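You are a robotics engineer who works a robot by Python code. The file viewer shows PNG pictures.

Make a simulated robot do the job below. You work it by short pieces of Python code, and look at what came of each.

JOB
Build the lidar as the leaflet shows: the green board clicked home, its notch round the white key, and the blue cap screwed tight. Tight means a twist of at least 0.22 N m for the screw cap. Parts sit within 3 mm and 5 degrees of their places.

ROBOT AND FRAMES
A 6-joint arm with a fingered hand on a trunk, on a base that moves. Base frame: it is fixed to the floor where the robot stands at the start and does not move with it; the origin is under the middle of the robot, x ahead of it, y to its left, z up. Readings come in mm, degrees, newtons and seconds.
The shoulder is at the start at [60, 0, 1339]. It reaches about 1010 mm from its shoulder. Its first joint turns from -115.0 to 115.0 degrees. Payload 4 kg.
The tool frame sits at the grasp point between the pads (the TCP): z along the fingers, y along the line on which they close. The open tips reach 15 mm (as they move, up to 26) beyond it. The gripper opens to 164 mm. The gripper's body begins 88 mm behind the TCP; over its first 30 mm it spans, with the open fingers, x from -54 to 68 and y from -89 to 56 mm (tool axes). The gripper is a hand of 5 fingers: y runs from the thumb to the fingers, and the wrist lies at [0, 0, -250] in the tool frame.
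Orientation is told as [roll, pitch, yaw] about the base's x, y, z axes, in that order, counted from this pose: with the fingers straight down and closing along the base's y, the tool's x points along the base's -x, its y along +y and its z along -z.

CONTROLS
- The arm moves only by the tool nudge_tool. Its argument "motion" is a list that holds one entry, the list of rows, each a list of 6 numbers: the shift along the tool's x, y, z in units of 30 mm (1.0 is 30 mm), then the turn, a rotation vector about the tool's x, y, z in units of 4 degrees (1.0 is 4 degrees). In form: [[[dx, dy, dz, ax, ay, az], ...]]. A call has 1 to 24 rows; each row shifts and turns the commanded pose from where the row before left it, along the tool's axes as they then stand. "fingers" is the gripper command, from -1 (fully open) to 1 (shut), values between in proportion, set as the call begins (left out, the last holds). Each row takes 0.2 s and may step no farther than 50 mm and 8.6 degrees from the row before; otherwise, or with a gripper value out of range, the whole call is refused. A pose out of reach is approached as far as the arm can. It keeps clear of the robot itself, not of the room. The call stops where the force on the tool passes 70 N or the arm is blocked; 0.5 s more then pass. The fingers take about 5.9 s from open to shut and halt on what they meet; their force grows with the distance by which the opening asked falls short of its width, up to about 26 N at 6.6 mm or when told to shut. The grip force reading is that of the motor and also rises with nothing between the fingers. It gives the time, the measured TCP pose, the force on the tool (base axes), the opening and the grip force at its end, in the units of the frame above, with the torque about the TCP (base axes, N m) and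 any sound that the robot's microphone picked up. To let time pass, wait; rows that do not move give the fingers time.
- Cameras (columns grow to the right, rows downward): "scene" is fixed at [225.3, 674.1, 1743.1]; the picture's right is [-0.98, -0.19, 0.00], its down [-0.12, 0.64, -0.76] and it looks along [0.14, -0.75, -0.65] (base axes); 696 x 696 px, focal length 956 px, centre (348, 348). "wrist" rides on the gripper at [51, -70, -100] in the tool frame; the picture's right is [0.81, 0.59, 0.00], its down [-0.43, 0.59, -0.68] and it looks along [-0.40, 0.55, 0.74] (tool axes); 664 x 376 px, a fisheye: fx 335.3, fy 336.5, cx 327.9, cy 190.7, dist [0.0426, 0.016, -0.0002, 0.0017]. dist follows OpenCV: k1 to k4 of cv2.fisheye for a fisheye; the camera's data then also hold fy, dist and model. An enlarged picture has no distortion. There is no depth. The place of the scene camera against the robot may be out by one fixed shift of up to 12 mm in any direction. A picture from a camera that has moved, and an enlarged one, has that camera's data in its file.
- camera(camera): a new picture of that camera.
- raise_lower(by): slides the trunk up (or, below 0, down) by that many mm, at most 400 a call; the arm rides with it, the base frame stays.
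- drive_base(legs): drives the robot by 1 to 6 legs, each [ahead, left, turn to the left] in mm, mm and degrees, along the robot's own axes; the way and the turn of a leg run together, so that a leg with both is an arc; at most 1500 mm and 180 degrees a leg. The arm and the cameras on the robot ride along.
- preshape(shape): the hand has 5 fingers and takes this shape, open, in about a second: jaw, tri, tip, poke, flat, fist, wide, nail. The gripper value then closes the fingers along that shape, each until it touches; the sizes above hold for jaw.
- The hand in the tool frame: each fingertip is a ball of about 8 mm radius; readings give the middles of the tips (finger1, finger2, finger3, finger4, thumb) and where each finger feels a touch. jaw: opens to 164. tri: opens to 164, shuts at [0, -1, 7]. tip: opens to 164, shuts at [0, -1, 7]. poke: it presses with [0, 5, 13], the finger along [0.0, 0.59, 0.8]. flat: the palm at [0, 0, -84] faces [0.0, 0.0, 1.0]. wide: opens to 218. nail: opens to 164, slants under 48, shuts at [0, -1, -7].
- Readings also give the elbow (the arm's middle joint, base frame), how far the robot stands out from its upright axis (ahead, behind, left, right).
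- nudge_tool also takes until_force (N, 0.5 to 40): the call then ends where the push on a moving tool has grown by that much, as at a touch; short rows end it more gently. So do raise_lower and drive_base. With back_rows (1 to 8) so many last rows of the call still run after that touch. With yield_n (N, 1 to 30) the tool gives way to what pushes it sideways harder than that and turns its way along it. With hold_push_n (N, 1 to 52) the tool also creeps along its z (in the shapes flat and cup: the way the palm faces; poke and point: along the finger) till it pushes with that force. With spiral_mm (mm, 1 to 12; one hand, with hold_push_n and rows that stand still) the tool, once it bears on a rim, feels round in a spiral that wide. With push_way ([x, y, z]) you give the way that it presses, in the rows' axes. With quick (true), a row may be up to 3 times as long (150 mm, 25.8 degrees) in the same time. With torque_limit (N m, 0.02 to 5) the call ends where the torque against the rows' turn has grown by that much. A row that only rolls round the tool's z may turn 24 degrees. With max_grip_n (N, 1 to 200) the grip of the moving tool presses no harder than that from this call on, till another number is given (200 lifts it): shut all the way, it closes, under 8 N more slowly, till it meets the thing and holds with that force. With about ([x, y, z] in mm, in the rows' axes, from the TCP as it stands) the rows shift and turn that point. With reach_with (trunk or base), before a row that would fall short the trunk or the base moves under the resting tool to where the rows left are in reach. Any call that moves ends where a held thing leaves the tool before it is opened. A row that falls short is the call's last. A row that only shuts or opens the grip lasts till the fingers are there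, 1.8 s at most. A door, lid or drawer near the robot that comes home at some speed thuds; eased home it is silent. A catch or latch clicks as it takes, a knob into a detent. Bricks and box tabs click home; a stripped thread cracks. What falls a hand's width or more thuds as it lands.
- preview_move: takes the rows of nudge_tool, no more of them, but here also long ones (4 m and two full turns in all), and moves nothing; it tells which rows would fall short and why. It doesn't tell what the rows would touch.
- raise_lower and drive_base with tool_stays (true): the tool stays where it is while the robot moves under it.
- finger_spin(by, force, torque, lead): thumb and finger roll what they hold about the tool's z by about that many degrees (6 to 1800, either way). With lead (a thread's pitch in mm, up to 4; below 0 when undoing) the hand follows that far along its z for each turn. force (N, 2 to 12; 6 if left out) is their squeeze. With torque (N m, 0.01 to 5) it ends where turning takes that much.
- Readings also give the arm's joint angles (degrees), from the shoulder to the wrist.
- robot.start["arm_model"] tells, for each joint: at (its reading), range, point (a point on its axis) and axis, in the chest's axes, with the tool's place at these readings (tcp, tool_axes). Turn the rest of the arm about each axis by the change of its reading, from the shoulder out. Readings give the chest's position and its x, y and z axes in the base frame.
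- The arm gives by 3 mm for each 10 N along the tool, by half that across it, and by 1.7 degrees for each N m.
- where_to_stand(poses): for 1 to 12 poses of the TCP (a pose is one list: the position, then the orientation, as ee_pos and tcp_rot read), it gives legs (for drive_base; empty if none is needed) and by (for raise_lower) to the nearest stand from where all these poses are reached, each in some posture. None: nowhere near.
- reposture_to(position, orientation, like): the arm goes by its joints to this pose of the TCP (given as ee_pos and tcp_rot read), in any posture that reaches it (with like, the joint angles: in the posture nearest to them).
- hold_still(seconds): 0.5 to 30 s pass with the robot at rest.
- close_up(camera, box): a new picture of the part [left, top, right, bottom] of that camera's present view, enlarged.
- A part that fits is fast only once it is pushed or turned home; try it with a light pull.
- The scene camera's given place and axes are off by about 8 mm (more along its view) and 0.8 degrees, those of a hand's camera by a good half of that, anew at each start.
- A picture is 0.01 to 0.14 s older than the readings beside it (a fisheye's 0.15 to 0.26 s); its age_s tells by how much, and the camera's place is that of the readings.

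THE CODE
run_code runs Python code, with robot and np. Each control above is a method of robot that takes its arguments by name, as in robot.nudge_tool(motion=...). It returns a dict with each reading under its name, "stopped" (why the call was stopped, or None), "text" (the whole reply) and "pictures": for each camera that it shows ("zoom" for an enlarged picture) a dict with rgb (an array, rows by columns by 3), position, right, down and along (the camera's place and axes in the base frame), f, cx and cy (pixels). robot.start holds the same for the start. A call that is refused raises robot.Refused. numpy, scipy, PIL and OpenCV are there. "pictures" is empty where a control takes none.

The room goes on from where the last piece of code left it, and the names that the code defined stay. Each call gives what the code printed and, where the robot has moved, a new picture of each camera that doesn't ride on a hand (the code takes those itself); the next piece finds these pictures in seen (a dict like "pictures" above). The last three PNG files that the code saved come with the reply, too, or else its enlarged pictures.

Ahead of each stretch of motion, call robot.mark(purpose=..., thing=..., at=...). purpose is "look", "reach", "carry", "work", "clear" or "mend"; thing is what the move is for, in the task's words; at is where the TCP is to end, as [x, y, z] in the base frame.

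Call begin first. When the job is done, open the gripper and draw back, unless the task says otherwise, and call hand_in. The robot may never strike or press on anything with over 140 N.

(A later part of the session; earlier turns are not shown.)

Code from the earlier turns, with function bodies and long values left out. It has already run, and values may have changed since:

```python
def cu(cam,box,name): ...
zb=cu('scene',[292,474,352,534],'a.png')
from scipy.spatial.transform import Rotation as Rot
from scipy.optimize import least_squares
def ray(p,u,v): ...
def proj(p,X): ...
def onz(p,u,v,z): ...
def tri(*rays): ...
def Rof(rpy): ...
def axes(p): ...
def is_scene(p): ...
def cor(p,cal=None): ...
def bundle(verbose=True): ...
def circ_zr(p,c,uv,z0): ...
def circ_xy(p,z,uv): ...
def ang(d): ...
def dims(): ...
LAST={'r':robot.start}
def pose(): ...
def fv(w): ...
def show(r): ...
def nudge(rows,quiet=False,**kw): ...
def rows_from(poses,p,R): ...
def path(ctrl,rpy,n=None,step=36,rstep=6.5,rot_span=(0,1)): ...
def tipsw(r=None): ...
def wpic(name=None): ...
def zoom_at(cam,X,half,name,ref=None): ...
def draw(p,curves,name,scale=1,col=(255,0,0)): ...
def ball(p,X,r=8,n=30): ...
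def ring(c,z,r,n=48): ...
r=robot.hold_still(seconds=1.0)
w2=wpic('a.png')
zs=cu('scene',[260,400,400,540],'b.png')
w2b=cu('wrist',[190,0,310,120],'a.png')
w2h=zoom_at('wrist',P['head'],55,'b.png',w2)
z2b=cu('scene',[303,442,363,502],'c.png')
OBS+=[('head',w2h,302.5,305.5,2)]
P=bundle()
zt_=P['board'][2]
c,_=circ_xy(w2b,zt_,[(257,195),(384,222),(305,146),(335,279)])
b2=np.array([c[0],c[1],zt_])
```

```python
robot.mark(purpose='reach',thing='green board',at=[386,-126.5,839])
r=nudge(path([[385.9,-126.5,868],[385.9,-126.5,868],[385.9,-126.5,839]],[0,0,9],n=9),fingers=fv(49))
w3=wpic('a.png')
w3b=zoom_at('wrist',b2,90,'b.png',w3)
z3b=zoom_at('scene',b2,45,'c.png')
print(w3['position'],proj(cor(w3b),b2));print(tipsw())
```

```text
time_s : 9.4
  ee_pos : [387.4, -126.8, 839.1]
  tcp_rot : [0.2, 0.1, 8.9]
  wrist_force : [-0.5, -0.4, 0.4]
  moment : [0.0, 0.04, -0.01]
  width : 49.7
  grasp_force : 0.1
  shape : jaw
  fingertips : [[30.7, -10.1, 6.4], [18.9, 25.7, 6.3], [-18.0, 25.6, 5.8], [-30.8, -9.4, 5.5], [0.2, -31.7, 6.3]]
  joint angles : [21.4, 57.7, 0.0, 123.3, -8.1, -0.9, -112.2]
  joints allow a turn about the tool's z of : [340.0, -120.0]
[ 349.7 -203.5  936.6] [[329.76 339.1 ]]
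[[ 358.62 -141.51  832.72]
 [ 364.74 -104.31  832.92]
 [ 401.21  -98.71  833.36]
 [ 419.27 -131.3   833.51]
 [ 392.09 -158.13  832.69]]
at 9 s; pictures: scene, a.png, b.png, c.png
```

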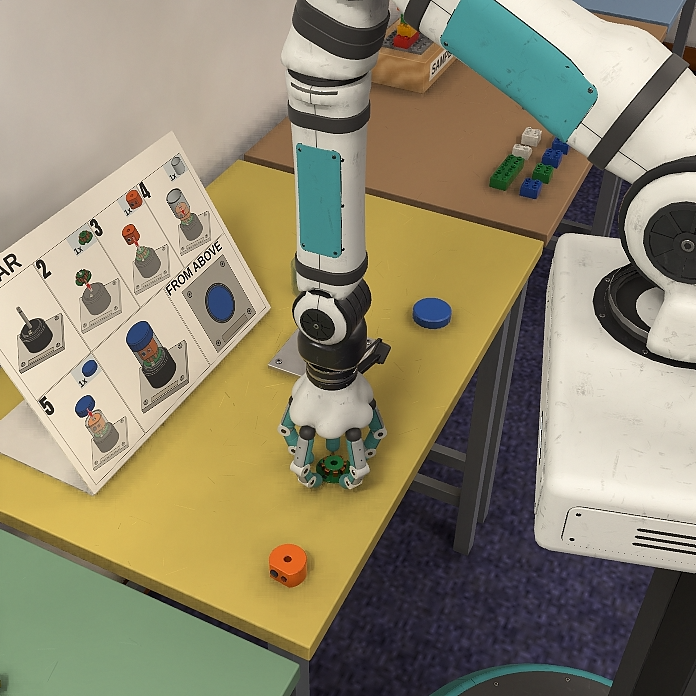

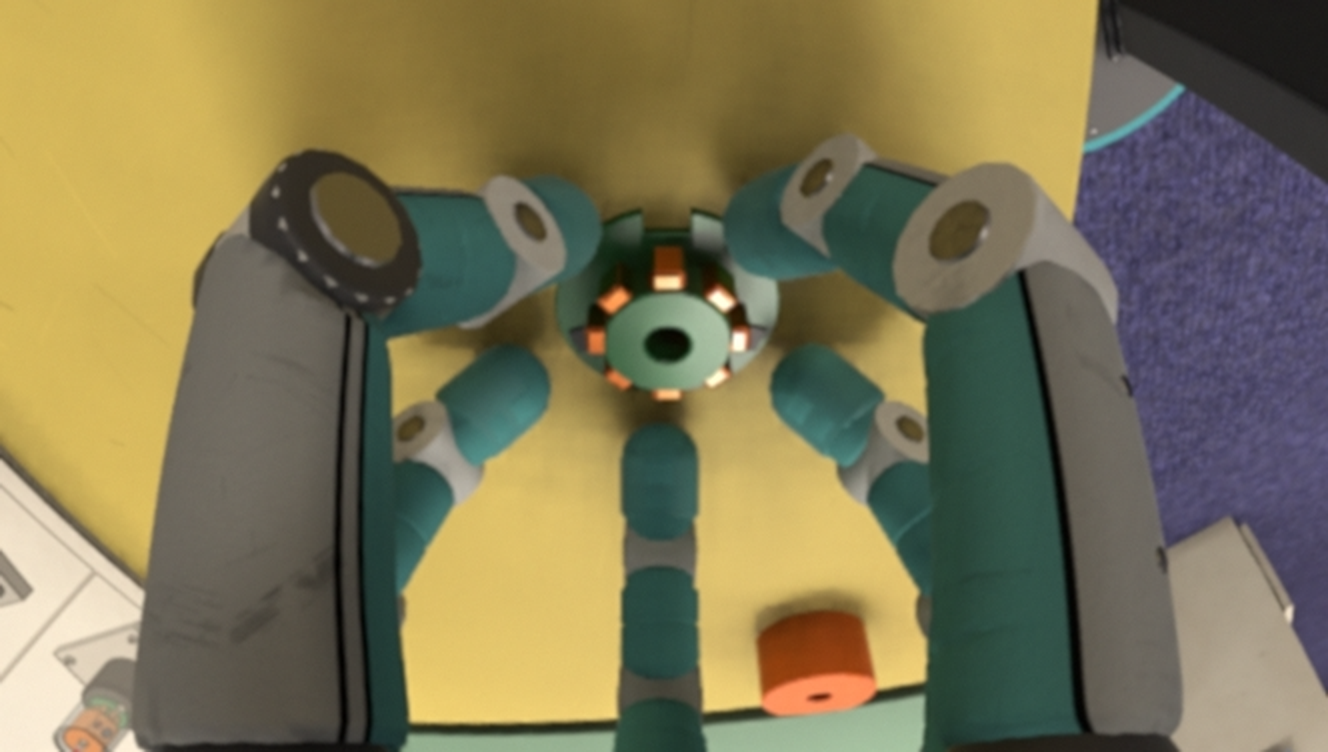

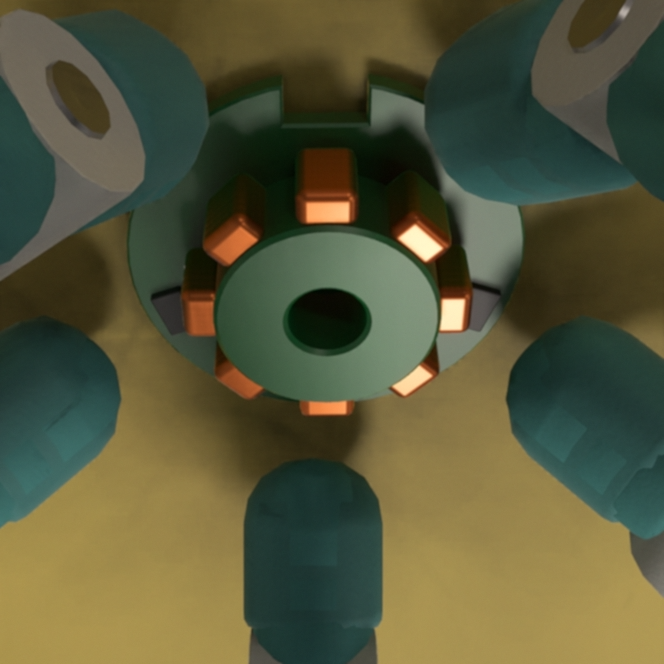

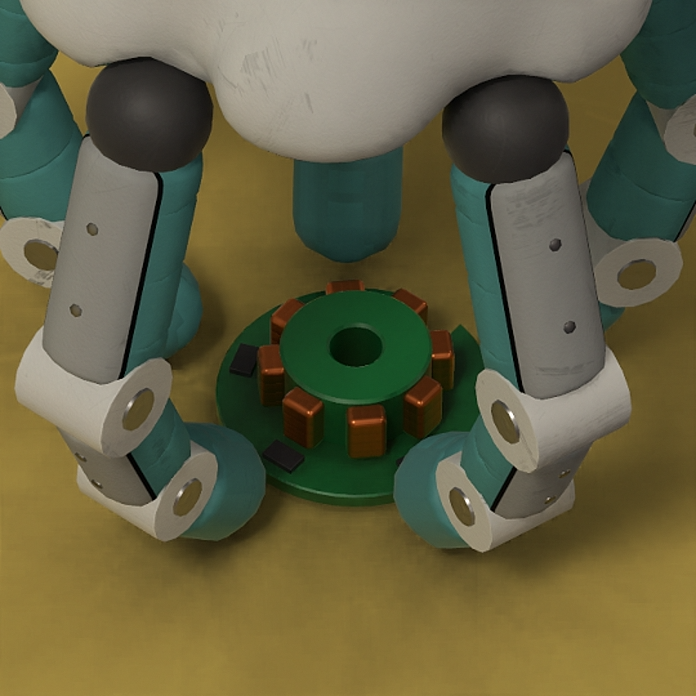

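```python
uv=proj(cor(w2b),b2)[0];print(uv)
OBS+=[('board2',w2b,uv[0],uv[1],2),('board2',w3b,328,321,1.5),('board2',z3b,356,344.5,1.5)]
P=bundle()
tp=tipsw()
draw(w3b,[ball(w3b,X) for X in tp]+[ring(P['board2'],P['board2'][2]-.4,12.35),ring(P['board2'],P['board2'][2]-11.1,22.9)],'a.png')
draw(z3b,[ball(z3b,X) for X in tp]+[ring(P['board2'],P['board2'][2]-.4,12.35),ring(P['board2'],P['board2'][2]-11.1,22.9)],'b.png')
```

```text
[320.78 214.27]
cost 22.702393745526077 n 118 max 2.602797365216427
scene [ 0.41 -0.89  3.43 -0.74  0.47 -0.48] [3.24 3.97 2.23 0.19 0.16 0.07]
wrist [-0.06 -1.62  6.36  0.04 -0.17 -0.07] [0.42 0.46 0.63 0.1  0.09 0.15]
A [ 384.84 -373.53  830.12] [0.75 0.6  0.94]
B [ 409.87 -281.13  830.13] [0.64 0.58 0.94]
C [ 502.19 -305.22  830.13] [0.8  0.65 0.94]
D [ 477.9  -398.6   830.12] [0.91 0.65 0.94]
board [388.38 -69.44 833.68] [0.35 0.41 0.59]
board2 [ 385.73 -127.46  834.08] [0.39 0.43 0.69]
cap [ 301.94 -461.48  833.95] [0.92 0.84 1.29]
head [406.17  35.9  845.91] [0.39 0.5  0.58]
key [ 423.17 -334.7   871.56] [0.83 0.64 1.02]
post [ 443.63 -339.68  920.99] [0.69 0.54 0.77]
at 9 s; pictures: a.png, b.png
```

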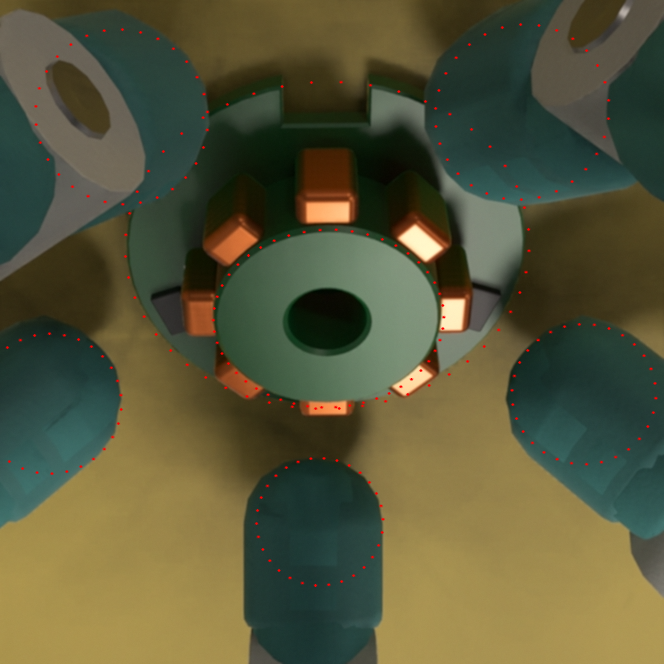

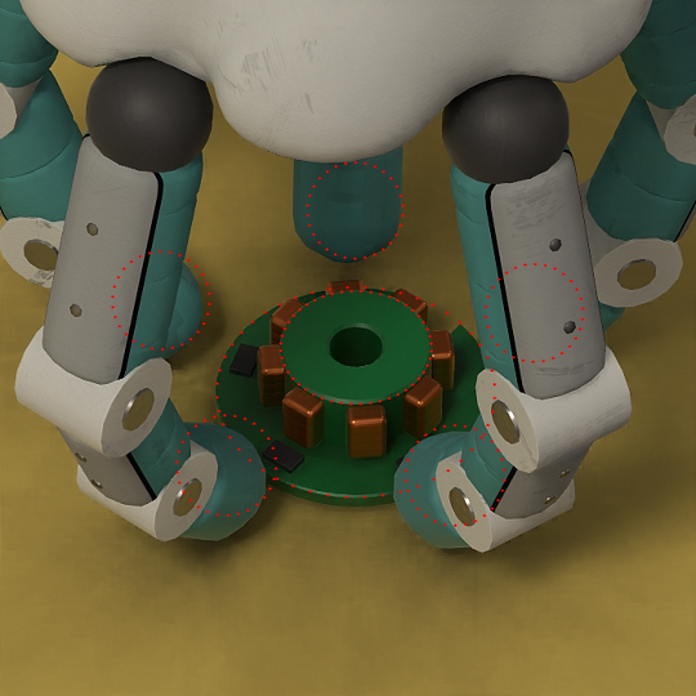

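```python
def rel(d,n=1,yaw=0):
    p,R=pose();d=np.array(d,float)
    return rows_from([(p+d*(i+1)/n,Rot.from_euler('z',yaw*(i+1)/n,degrees=True).as_matrix()@R) for i in range(n)],p,R)
Z=[np.zeros(6)]
r=nudge(rel([-1.4,-0.6,-1.6])+Z*5,fingers=1,max_grip_n=16)
w4b=zoom_at('wrist',b2,90,'b.png')
z4b=zoom_at('scene',b2,45,'c.png')
print(np.linalg.norm(np.array(r['fingertips'])[:,:2],axis=1))
```

```text
time_s : 11.1
  ee_pos : [386.1, -126.5, 837.7]
  tcp_rot : [0.1, 0.0, 8.9]
  wrist_force : [0.7, 1.3, 7.5]
  mean force : [0.0, -0.28, 3.97]
  moment : [0.12, -0.1, 0.02]
  width : 29.9
  grasp_force : 16.3
  shape : jaw
  fingertips : [[22.3, -6.9, 7.5], [11.3, 16.5, 5.0], [-14.3, 19.6, 7.7], [-23.4, -8.0, 8.2], [0.0, -22.4, 5.7]]
  touch : [[22.6, -5.5, 16.3], [9.4, 12.8, 5.0], [-12.9, 17.6, 15.4], [-22.5, -5.3, 16.2], [1.0, -16.2, 6.6]]
  joint angles : [21.5, 57.7, 0.0, 123.4, -7.6, -1.2, -112.8]
  joints allow a turn about the tool's z of : [320.0, -100.0]
[23.34 20.   24.26 24.73 22.4 ]
at 11 s; pictures: scene, b.png, c.png
```

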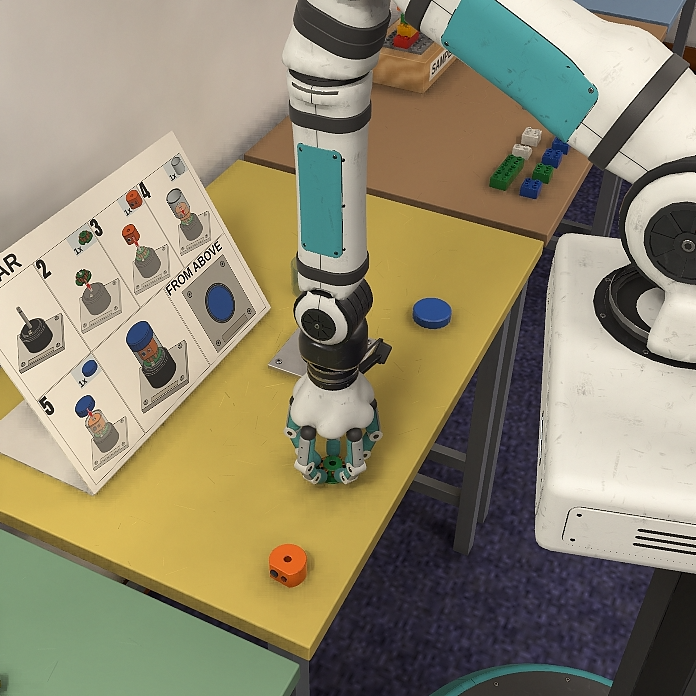

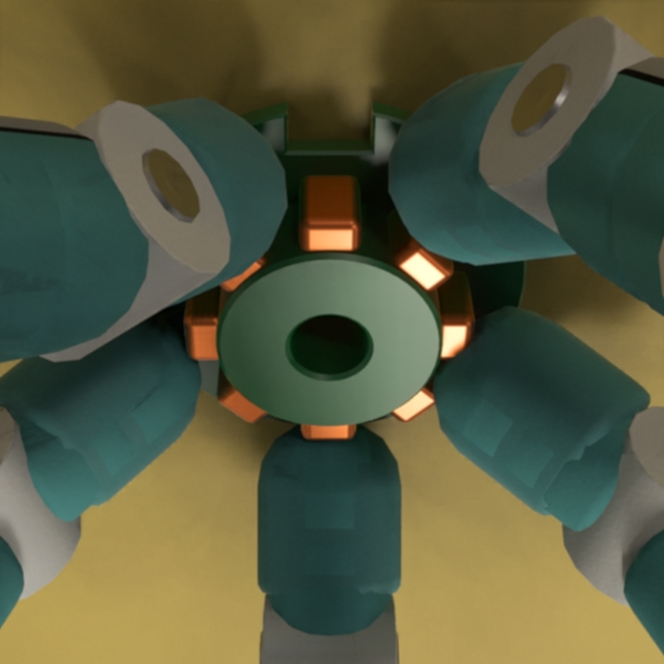

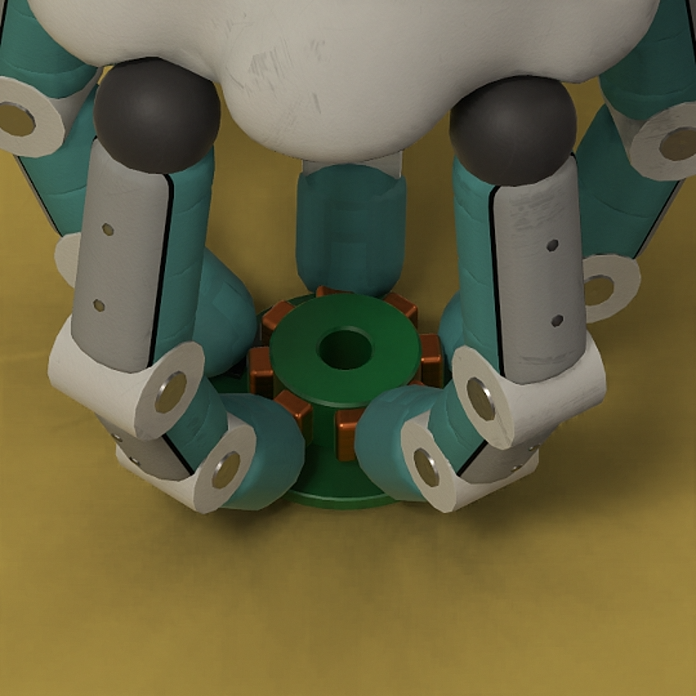

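```python
robot.mark(purpose='carry',thing='green board',at=[443.5,-339.6,885])
r=nudge(rel([0,0,3])+rel([0,0,6])+rel([0,0,24],3))
w4b=zoom_at('wrist',pose()[0]-[0,0,5],90,'b.png')
z4b=zoom_at('scene',pose()[0]-[0,0,5],45,'c.png')
print(np.linalg.norm(np.array(r['fingertips'])[:,:2],axis=1))
```

```text
time_s : 12.6
  ee_pos : [385.7, -126.4, 869.6]
  tcp_rot : [-0.2, 0.1, 8.9]
  wrist_force : [-0.3, -0.6, 0.5]
  moment : [0.02, 0.02, -0.02]
  width : 29.6
  grasp_force : 16.3
  shape : jaw
  fingertips : [[22.3, -6.9, 7.5], [11.3, 16.5, 5.0], [-12.0, 18.0, 5.5], [-23.4, -8.0, 8.2], [0.0, -22.4, 5.7]]
  touch : [[22.8, -4.6, 15.7], [8.4, 13.3, 6.5], [-9.3, 12.8, 6.2], [-22.0, -6.3, 15.8], [1.2, -16.8, 5.6]]
  joint angles : [21.3, 52.1, 0.0, 126.8, -4.5, 1.1, -115.7]
  joints allow a turn about the tool's z of : [360.0, -120.0]
[23.34 20.   21.63 24.73 22.4 ]
at 13 s; pictures: scene, b.png, c.png
```

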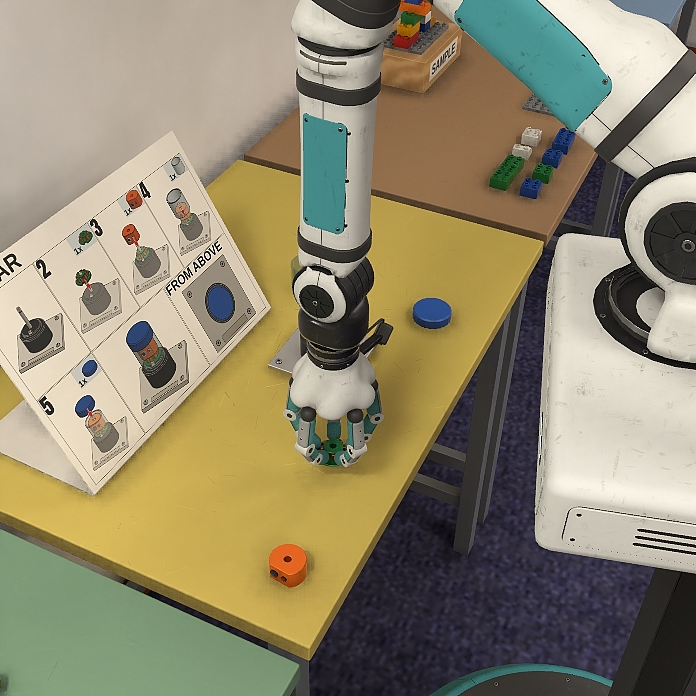

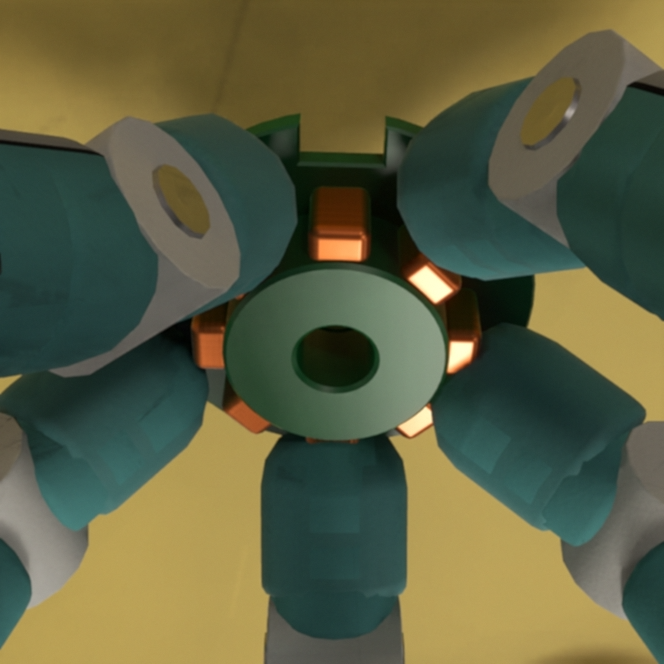

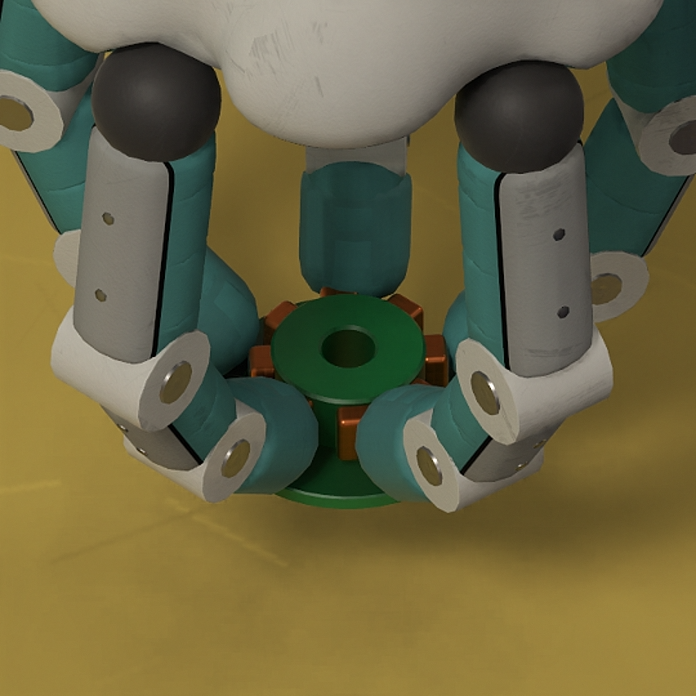

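```python
def fit_pose(circs,ptsl,x0,tilt_sd=5,yaw_sd=30):
    # circs: (pic,z,r,[uv]); ptsl: (pic,model xyz,uv); x0: xyz,yaw ; returns origin, R
    def RR(x): return Rot.from_rotvec(np.radians([x[3],x[4],0])).as_matrix()@Rot.from_euler('z',x[5],degrees=True).as_matrix()
    cs=[(cor(p),z,r,np.array(uv,float)) for p,z,r,uv in circs];ps=[(cor(p),np.array(m,float),uv) for p,m,uv in ptsl]
    def f(x):
        R=RR(x);res=[x[3:5]/tilt_sd,[(x[5]-x0[3])/yaw_sd],x[6:9]/0.5]
        for q,z,r,uv in cs:
            o=x[:3]+(x[6:9] if q['position'][2]>1600 else 0)
            c=proj(q,ring([0,0],z,r,720)@R.T+o)
            for a in uv:
                i=np.argmin(np.linalg.norm(c-a,axis=1));t=c[(i+1)%720]-c[i-1];t/=np.linalg.norm(t)
                res.append([((a-c[i])[0]*t[1]-(a-c[i])[1]*t[0])/1.2])
        for q,m,uv in ps:
            o=x[:3]+(x[6:9] if q['position'][2]>1600 else 0)
            res.append((proj(q,R@m+o)[0]-uv)/1.5)
        return np.concatenate(res)
    so=least_squares(f,[*x0[:3],0,0,x0[3],0,0,0],diff_step=None,x_scale=1.0,jac='3-point')
    print('fit',so.x,'cost',round(so.cost,1),'max',np.abs(so.fun).max().round(1))
    return so.x[:3],RR(so.x)
def coil(a): return [13.8*np.cos(np.radians(a)),13.8*np.sin(np.radians(a)),12.4]
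# board frame: origin at underside centre, x toward notch
p,R=pose()
o,Rb=fit_pose([(w4b,13.3,4.77,[(291,358),(380,360),(336,324),(335,396)]),(w4b,13.0,12.3,[(223,352),(448,358),(337,262)]),
 (z4b,13.3,4.77,[(318,347),(378,347),(348,325)]),(z4b,13.0,12.3,[(271,349),(425,349),(348,294),(348,404)]),(z4b,2.4,22.9,[(340,499)]),(z4b,0.3,22.9,[(340,509),(290,499),(390,502)])],
 [(w4b,coil(0),(339,248)),(w4b,coil(-45),(431,283)),(w4b,coil(-90),(461,355)),(w4b,coil(90),(209,349)),(w4b,[17.8,4.6,2.5],(299,164)),(w4b,[17.8,-4.6,2.5],(385,166))],[*(p-[0,0,18]),-117])
print('in tool',R.T@(o-p),R.T@Rb[:,2],'notch',ang(Rb[:,0]))
```

```text
fit [ 385.92 -125.36  854.05    2.1    -0.88 -118.91    0.94    0.5    -0.21] cost 13.1 max 2.9
in tool [-0.41  1.05 15.54] [ 0.02 -0.04 -1.  ] notch -118.91165988317455
at 13 s; pictures: none, as the robot has not moved
```

```python
bt=R.T@(o-p);Rbt=R.T@Rb
r=nudge(path([[392,-160,970],[442.4,-339.6,980],[442.4,-339.6,948]],[0,0,-67]))
w5=wpic('a.png')
w5b=cu('wrist',[220,0,440,220],'b.png')
z5b=zoom_at('scene',[443,-339.6,905],55,'c.png')
```

```text
time_s : 16.4
  ee_pos : [442.0, -341.8, 947.7]
  tcp_rot : [0.2, 0.0, -67.0]
  wrist_force : [1.0, 0.5, -1.2]
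  moment : [-0.02, 0.03, -0.01]
  width : 29.3
  grasp_force : 16.4
  shape : jaw
  fingertips : [[22.3, -6.9, 7.5], [11.0, 15.9, 5.5], [-12.3, 16.1, 6.0], [-22.2, -7.9, 7.8], [0.0, -22.4, 5.7]]
  touch : [[22.9, -5.1, 15.4], [10.2, 11.0, 4.8], [-9.1, 12.8, 7.3], [-22.4, -6.2, 15.6], [0.9, -16.5, 6.2]]
  joint angles : [42.0, 49.0, 0.0, 103.8, 0.5, 27.0, -65.4]
  joints allow a turn about the tool's z of : [230.0, -100.0]
at 16 s; pictures: scene, a.png, b.png, c.png
```

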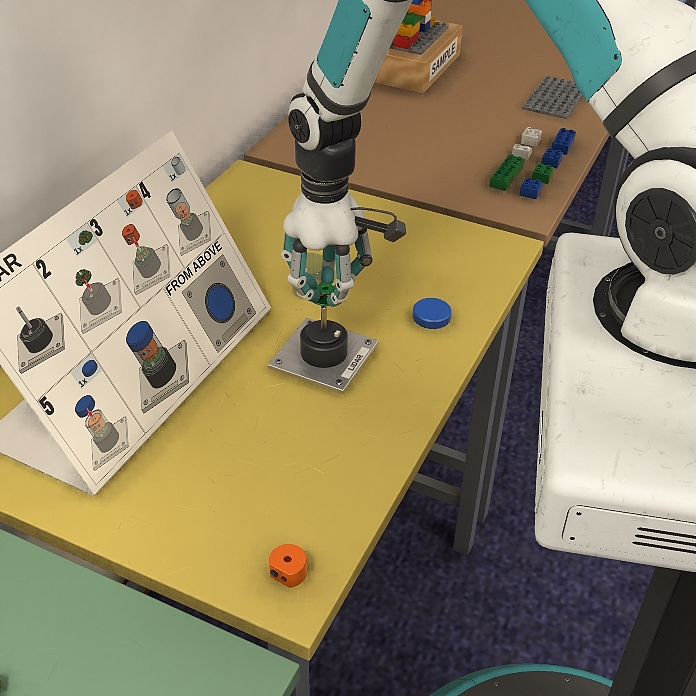

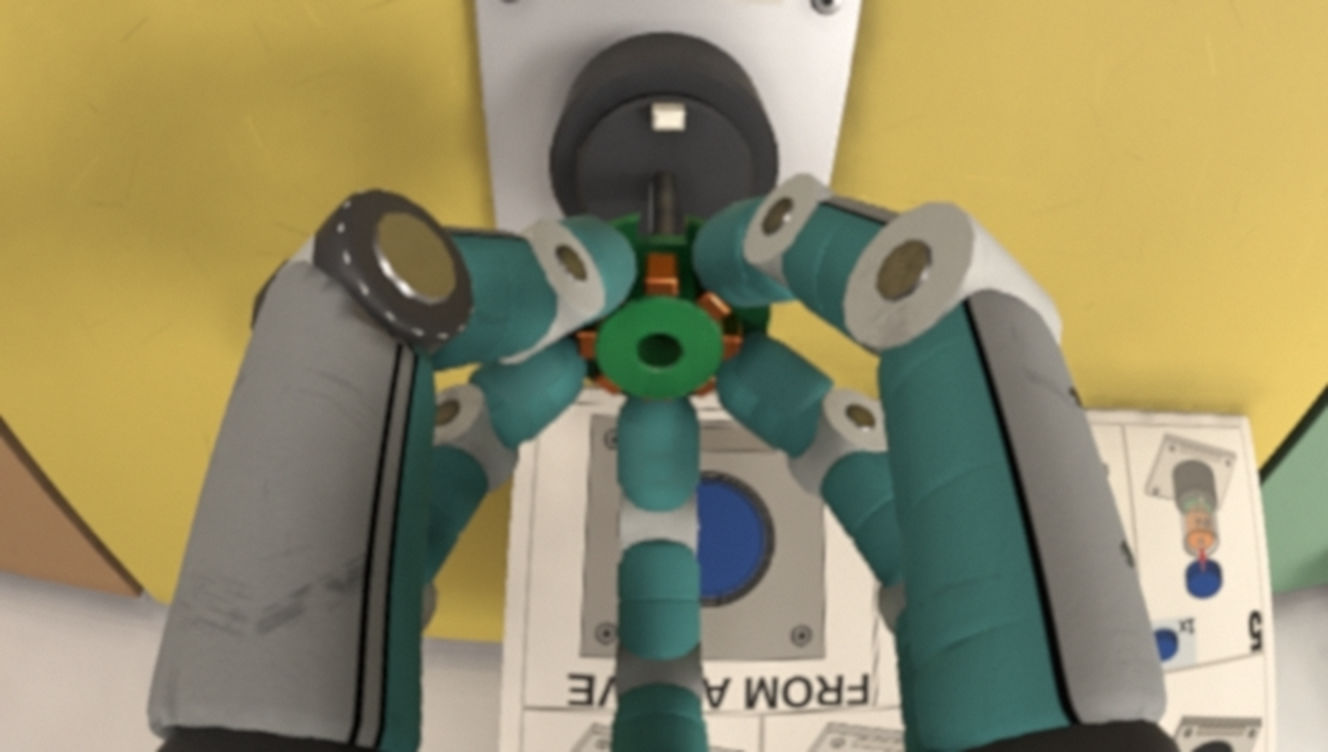

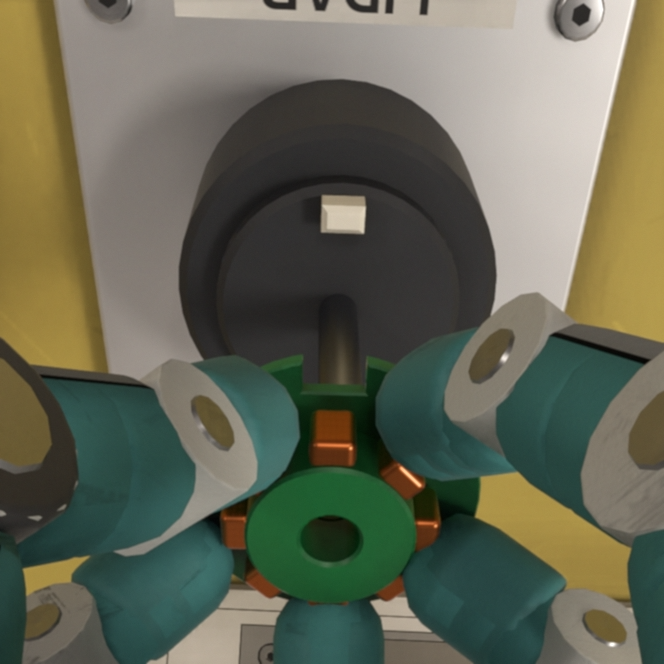

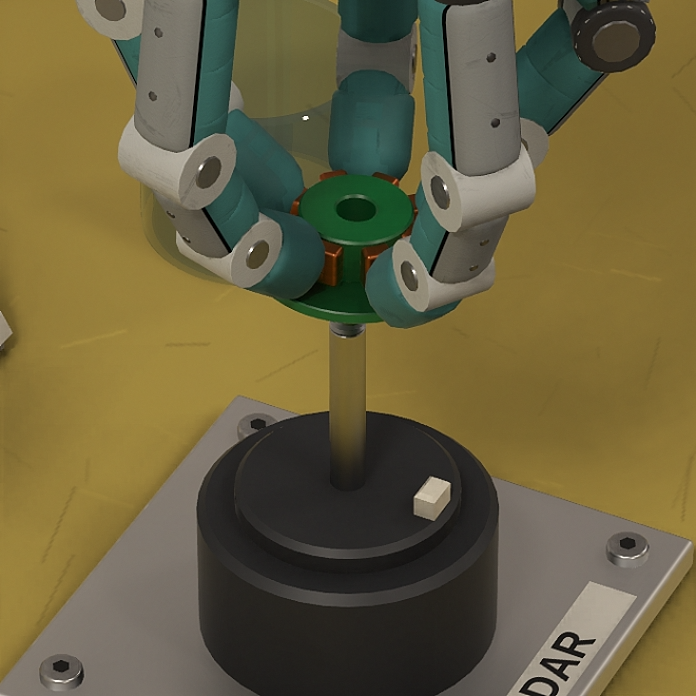

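```python
OBS+=[('B',w5b,581,15,1.5),('key',w5b,343,221,1.5),('foot',w5b,338,311,1.5),('foot',z5b,347.5,478,1.5),('held5',w5b,331.5,541.5,1.2),('held5',z5b,356,206.5,1.2),('held4',w4b,335.5,360.5,1.5),('held4',z4b,348,346.5,1.5)]
P=bundle()
p,R=pose()
o,Rb=fit_pose([(w5b,13.3,4.77,[(300,540),(363,541),(332,516),(331,566)]),(w5b,13.0,12.3,[(246,533),(416,537),(332,468)]),
 (z5b,13.3,4.77,[(334,207),(378,207),(356,193)]),(z5b,13.0,12.3,[(299,208),(413,208),(356,173),(356,244)]),(z5b,2.4,22.9,[(345,313)]),(z5b,0.3,22.9,[(345,322),(290,308)]),(w5b,2.3,22.9,[(481,490),(285,359),(385,361)])],
 [(w5b,coil(0),(333,453)),(w5b,coil(-45),(404,479)),(w5b,coil(-90),(427,532)),(w5b,coil(90),(235,530)),(w5b,[17.8,4.6,2.5],(303,394)),(w5b,[17.8,-4.6,2.5],(366,395))],[*(p-[0,0,16]),165])
print('in tool',R.T@(o-p),R.T@Rb[:,2],'notch',ang(Rb[:,0]))
print('key',ang(P['key']-P['foot']),ang(onz(cor(w5b),343,221,P['key'][2])-onz(cor(w5b),338,311,P['foot'][2])),ang(onz(cor(w5b),175,16,827)-onz(cor(w5b),514,29,827))-90)
print(circ_xy(w5b,P['foot'][2]-8,[(179,275),(496,280),(203,358),(477,345)]),circ_xy(w5b,P['foot'][2]-1.3,[(217,300),(461,305),(339,183)]))
print('pred',p+R@bt)
```

```text
cost 26.697938328278383 n 146 max 2.722638793033601
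scene [-1.3   0.59  3.92 -0.66  0.56 -0.49] [2.53 3.74 2.12 0.18 0.12 0.07]
wrist [-0.18 -1.8   6.2   0.04 -0.16 -0.01] [0.38 0.43 0.55 0.09 0.09 0.11]
A [ 384.44 -373.92  830.28] [0.56 0.52 0.87]
B [ 409.28 -281.58  830.28] [0.44 0.45 0.87]
C [ 501.79 -305.64  830.29] [0.63 0.57 0.87]
D [ 477.43 -399.04  830.28] [0.67 0.56 0.87]
board [388.22 -69.64 833.77] [0.31 0.38 0.58]
board2 [ 385.55 -127.72  834.15] [0.32 0.37 0.67]
cap [ 301.43 -461.77  834.39] [0.67 0.77 1.23]
foot [ 443.16 -340.48  867.22] [0.57 0.54 1.02]
head [406.11  35.71 845.94] [0.38 0.49 0.56]
held4 [ 386.38 -125.7   867.14] [0.33 0.45 0.6 ]
held5 [ 441.47 -341.9   943.12] [0.51 0.47 0.74]
key [ 423.27 -335.14  871.63] [0.53 0.43 0.96]
post [ 443.21 -340.09  921.08] [0.5  0.44 0.72]
fit [ 440.78 -342.1   930.5    -0.5    -0.57  165.84    0.58    0.64   -0.61] cost 36.7 max 3.3
in tool [ 0.2  -1.3  17.19] [ 0.01 -0.   -1.  ] notch 165.84346924975273
key 164.97966649507663 164.97675292474412 -194.9309270629414
(array([ 443.11, -340.9 ,   33.97]), array([-0.07,  0.09,  0.07, -0.09])) (array([ 443.53, -340.63,   25.61]), array([ 0.,  0., -0.]))
pred [ 443.18 -341.75  932.16]
at 16 s; pictures: none, as the robot has not moved
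```

```python
r=nudge(rel([1.7,1.3,-6],2,yaw=-0.6))
w6b=cu('wrist',[270,70,390,190],'b.png')
z6b=zoom_at('scene',[443,-339.6,915],35,'c.png')
ax=np.array([[443.2,-340.4,z] for z in np.arange(867,945,2.)])
draw(w6b,[ax],'b.png');draw(z6b,[ax],'c.png')
```

```text
time_s : 17.3
  ee_pos : [443.6, -341.4, 941.6]
  tcp_rot : [0.2, 0.1, -67.4]
  wrist_force : [0.2, -0.4, 0.1]
  moment : [0.03, 0.0, -0.01]
  width : 29.3
  grasp_force : 15.8
  shape : jaw
  fingertips : [[22.3, -6.9, 7.5], [11.0, 15.9, 5.5], [-12.3, 16.1, 6.0], [-22.2, -7.9, 7.8], [0.0, -22.4, 5.7]]
  touch : [[23.0, -5.1, 16.1], [9.9, 11.8, 5.5], [-9.3, 12.9, 6.8], [-21.6, -5.9, 16.2], [1.0, -16.1, 6.1]]
  joint angles : [41.7, 49.8, 0.0, 103.4, 0.5, 26.7, -64.6]
  joints allow a turn about the tool's z of : [230.0, -100.0]
at 17 s; pictures: scene, b.png, c.png
```

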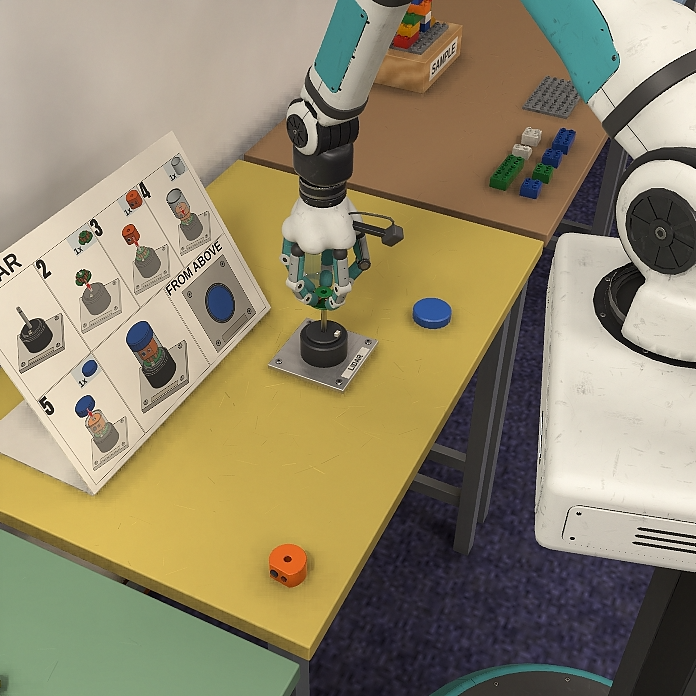

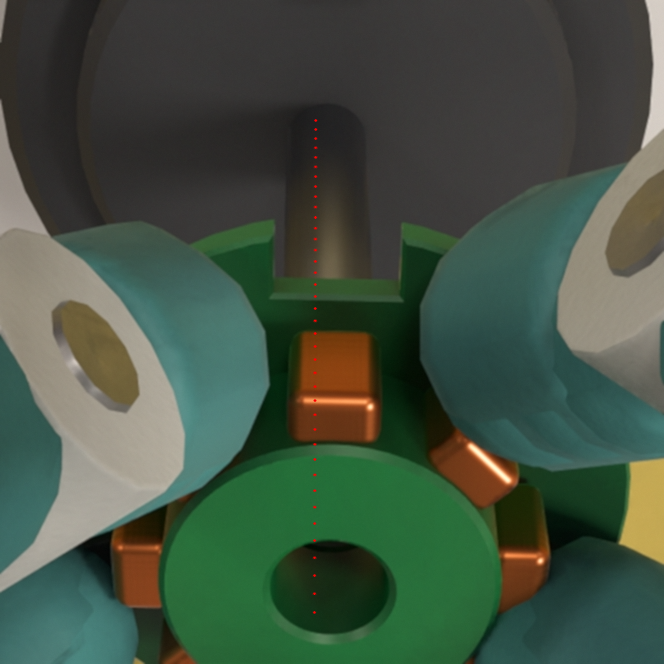

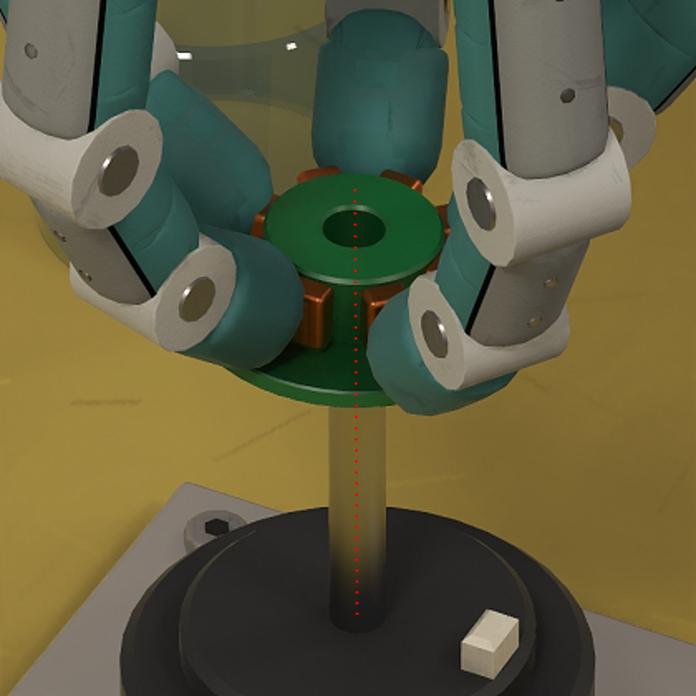

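```python
r=nudge(rel([0,0,-9],3)+rel([0,0,-40],8),until_force=6)
w7b=cu('wrist',[270,70,390,190],'b.png')
z7b=zoom_at('scene',[443,-339.6,885],35,'c.png')
```

```text
time_s : 19.9
  ee_pos : [443.0, -339.7, 893.2]
  tcp_rot : [0.1, 0.1, -67.4]
  wrist_force : [0.3, -0.5, -0.3]
  moment : [0.01, 0.0, 0.0]
  width : 28.8
  grasp_force : 15.2
  shape : jaw
  fingertips : [[23.3, -8.0, 8.5], [11.0, 15.9, 5.5], [-12.3, 16.1, 6.0], [-22.2, -7.9, 7.8], [0.0, -22.4, 5.7]]
  touch : [[22.5, -5.3, 16.1], [9.6, 12.3, 5.0], [-9.4, 12.9, 8.2], [-21.6, -5.4, 17.3], [1.3, -17.5, 6.2]]
  joint angles : [41.7, 56.6, 0.0, 100.3, 0.5, 23.0, -64.6]
  joints allow a turn about the tool's z of : [230.0, -100.0]
at 20 s; pictures: scene, b.png, c.png
```

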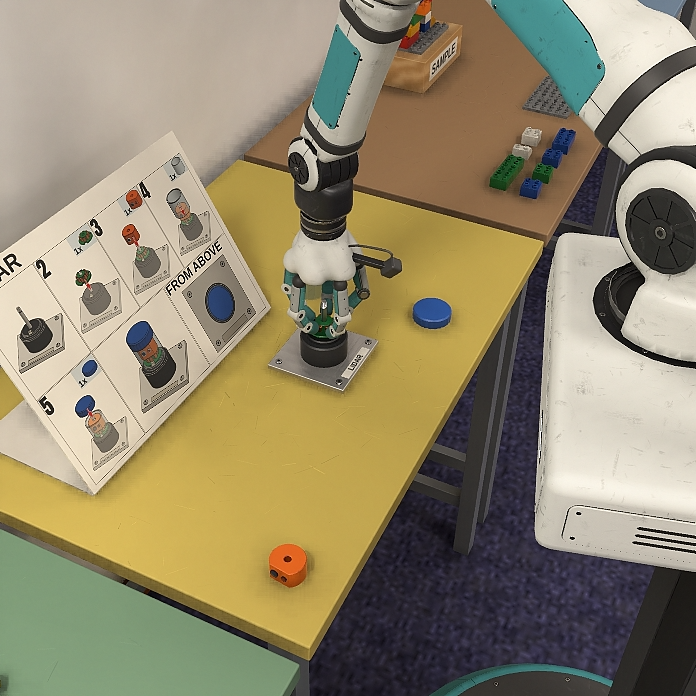

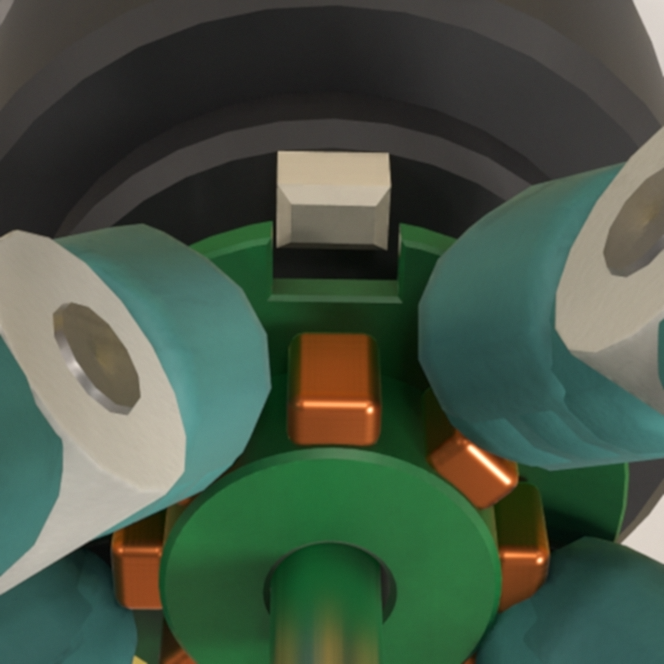

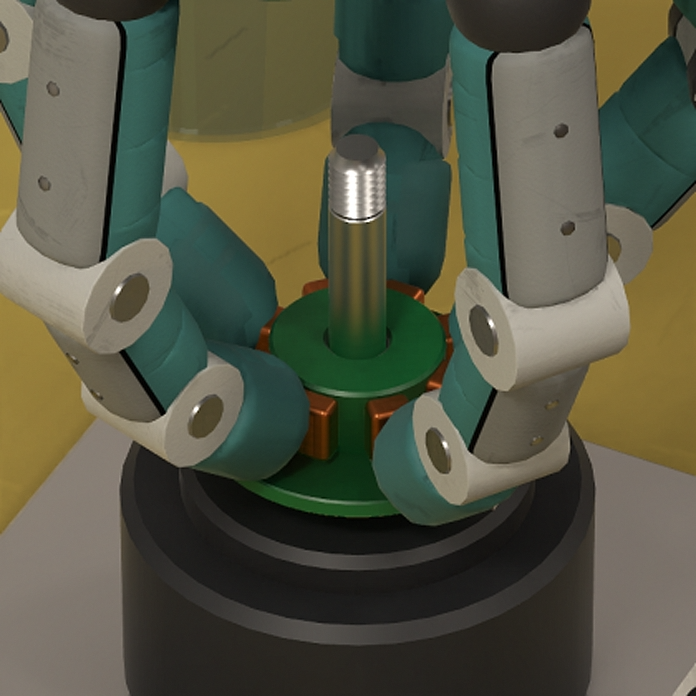

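```python
robot.mark(purpose='work',thing='green board',at=[443.2,-340.3,883])
r=nudge(rel([0,0,-6],2)+rel([0,0,-12],8),until_force=22)
print(r['text'])
w7b=cu('wrist',[270,70,390,190],'b.png')
z7b=zoom_at('scene',[443,-339.6,885],35,'c.png')
```

```text
stopped : stopped in row 10: the force on the tool changed by as much as was asked; the commanded pose now lies on the row's line, as far along as the tool got
  time_s : 22.3
  ee_pos : [443.8, -341.1, 886.3]
  tcp_rot : [-0.2, 0.2, -67.5]
  wrist_force : [-2.6, 0.1, 4.2]
  moment : [-0.01, 0.14, 0.01]
  width : 28.5
  grasp_force : 15.9
  shape : jaw
  fingertips : [[23.3, -8.0, 8.5], [10.5, 17.1, 6.3], [-12.3, 16.1, 6.0], [-22.2, -7.9, 7.8], [0.0, -22.4, 5.7]]
  touch : [[23.5, -5.2, 15.2], [8.9, 12.5, 5.9], [-9.3, 13.1, 5.4], [-22.3, -6.7, 16.7], [1.2, -17.2, 6.2]]
  joint angles : [41.6, 57.7, 0.0, 99.3, -0.1, 23.3, -64.0]
  joints allow a turn about the tool's z of : [230.0, -100.0]
  heard : snap
  stopped in row 10 : the force on the tool changed by as much as was asked; the commanded pose now lies on the row's line, as far along as the tool got
time_s: 22.3
ee_pos: [443.8, -341.1, 886.3]
tcp_rot: [-0.2, 0.2, -67.5]
wrist_force: [-2.6, 0.1, 4.2]
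moment: [-0.01, 0.14, 0.01]
width: 28.5
grasp_force: 15.9
shape: jaw
fingertips: [[23.3, -8.0, 8.5], [10.5, 17.1, 6.3], [-12.3, 16.1, 6.0], [-22.2, -7.9, 7.8], [0.0, -22.4, 5.7]]
touch: [[23.5, -5.2, 15.2], [8.9, 12.5, 5.9], [-9.3, 13.1, 5.4], [-22.3, -6.7, 16.7], [1.2, -17.2, 6.2]]
joint angles: [41.6, 57.7, 0.0, 99.3, -0.1, 23.3, -64.0]
elbow: [299.0, -212.2, 1496.5]
joints allow a turn about the tool's z of: [230.0, -100.0]
trunk travel left (down, up): [-867.0, 123.0]
robot x, y, heading: [-0.6, -0.8, -0.0]
stands out: [508.0, 308.0, 308.0, 407.0]
chest position: [-0.1, -0.8, 1337.5]
chest axes: [[1.0, 0.0, -0.0008], [0.0, 1.0, 0.0004], [0.0008, -0.0004, 1.0]]
heard: snap
stopped in row 10: the force on the tool changed by as much as was asked; the commanded pose now lies on the row's line, as far along as the tool got
at 22 s; pictures: scene, b.png, c.png
```

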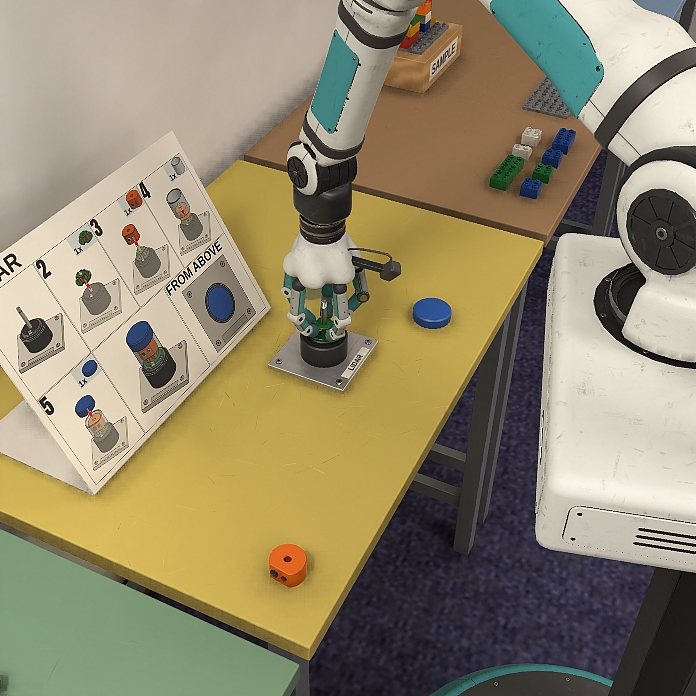

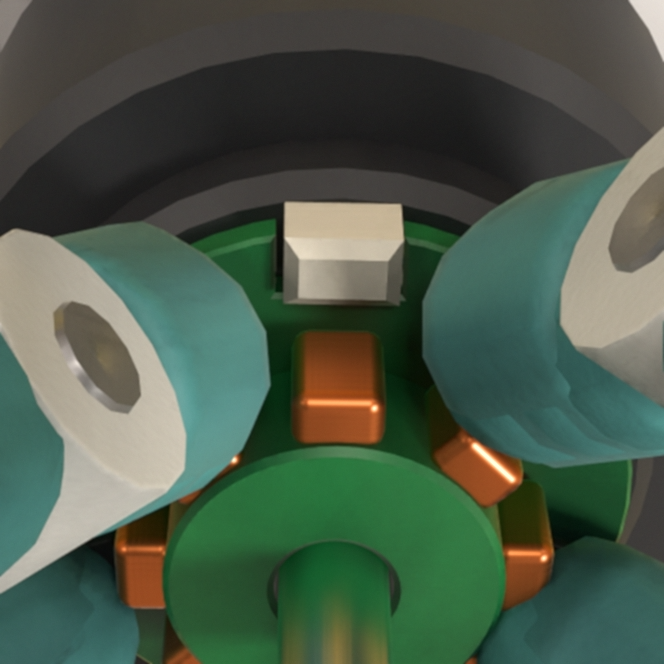

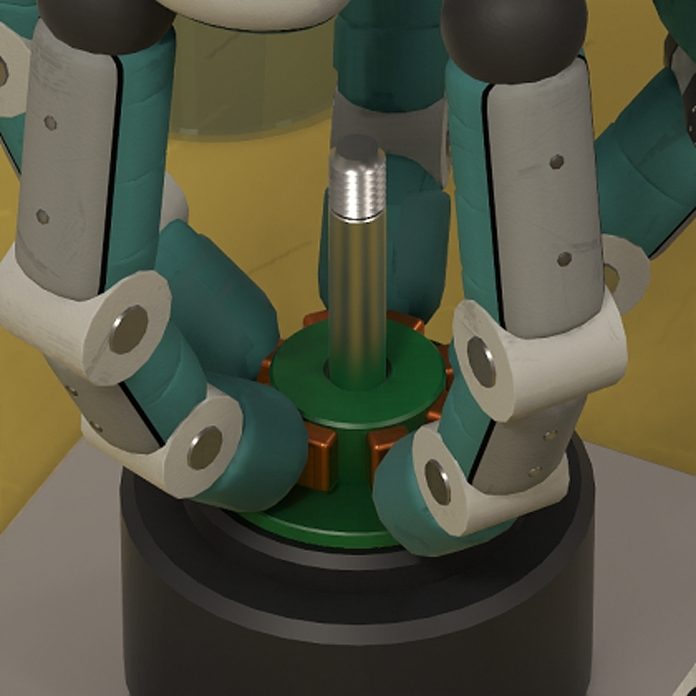

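```python
r=nudge(rel([0,0,3.0],4)+Z*2,until_force=8)
z8b=zoom_at('scene',[443,-339.6,885],35,'c.png')
print(circ_zr(z8b,P['post'],[(272,373),(446,373),(358,427)],880))
```

```text
time_s : 23.7
  ee_pos : [443.8, -340.9, 886.5]
  tcp_rot : [-0.1, 0.1, -67.5]
  wrist_force : [-0.5, -2.2, -4.1]
  mean force : [-1.82, -2.2, -3.39]
  moment : [-0.09, 0.15, 0.02]
  width : 28.2
  grasp_force : 15.9
  shape : jaw
  fingertips : [[23.3, -8.0, 8.5], [10.5, 17.1, 6.3], [-12.3, 16.1, 6.0], [-21.8, -9.1, 8.2], [0.0, -22.4, 5.7]]
  touch : [[23.4, -4.6, 15.4], [7.8, 10.9, 6.9], [-9.3, 11.7, 6.6], [-21.8, -7.7, 17.3], [0.8, -16.4, 6.2]]
  joint angles : [41.6, 57.5, 0.0, 99.6, -0.1, 22.9, -64.0]
  joints allow a turn about the tool's z of : [230.0, -100.0]
(array([880.9,  12.3]), array([-0.38,  0.39, -0.  ]))
at 24 s; pictures: scene, c.png
```

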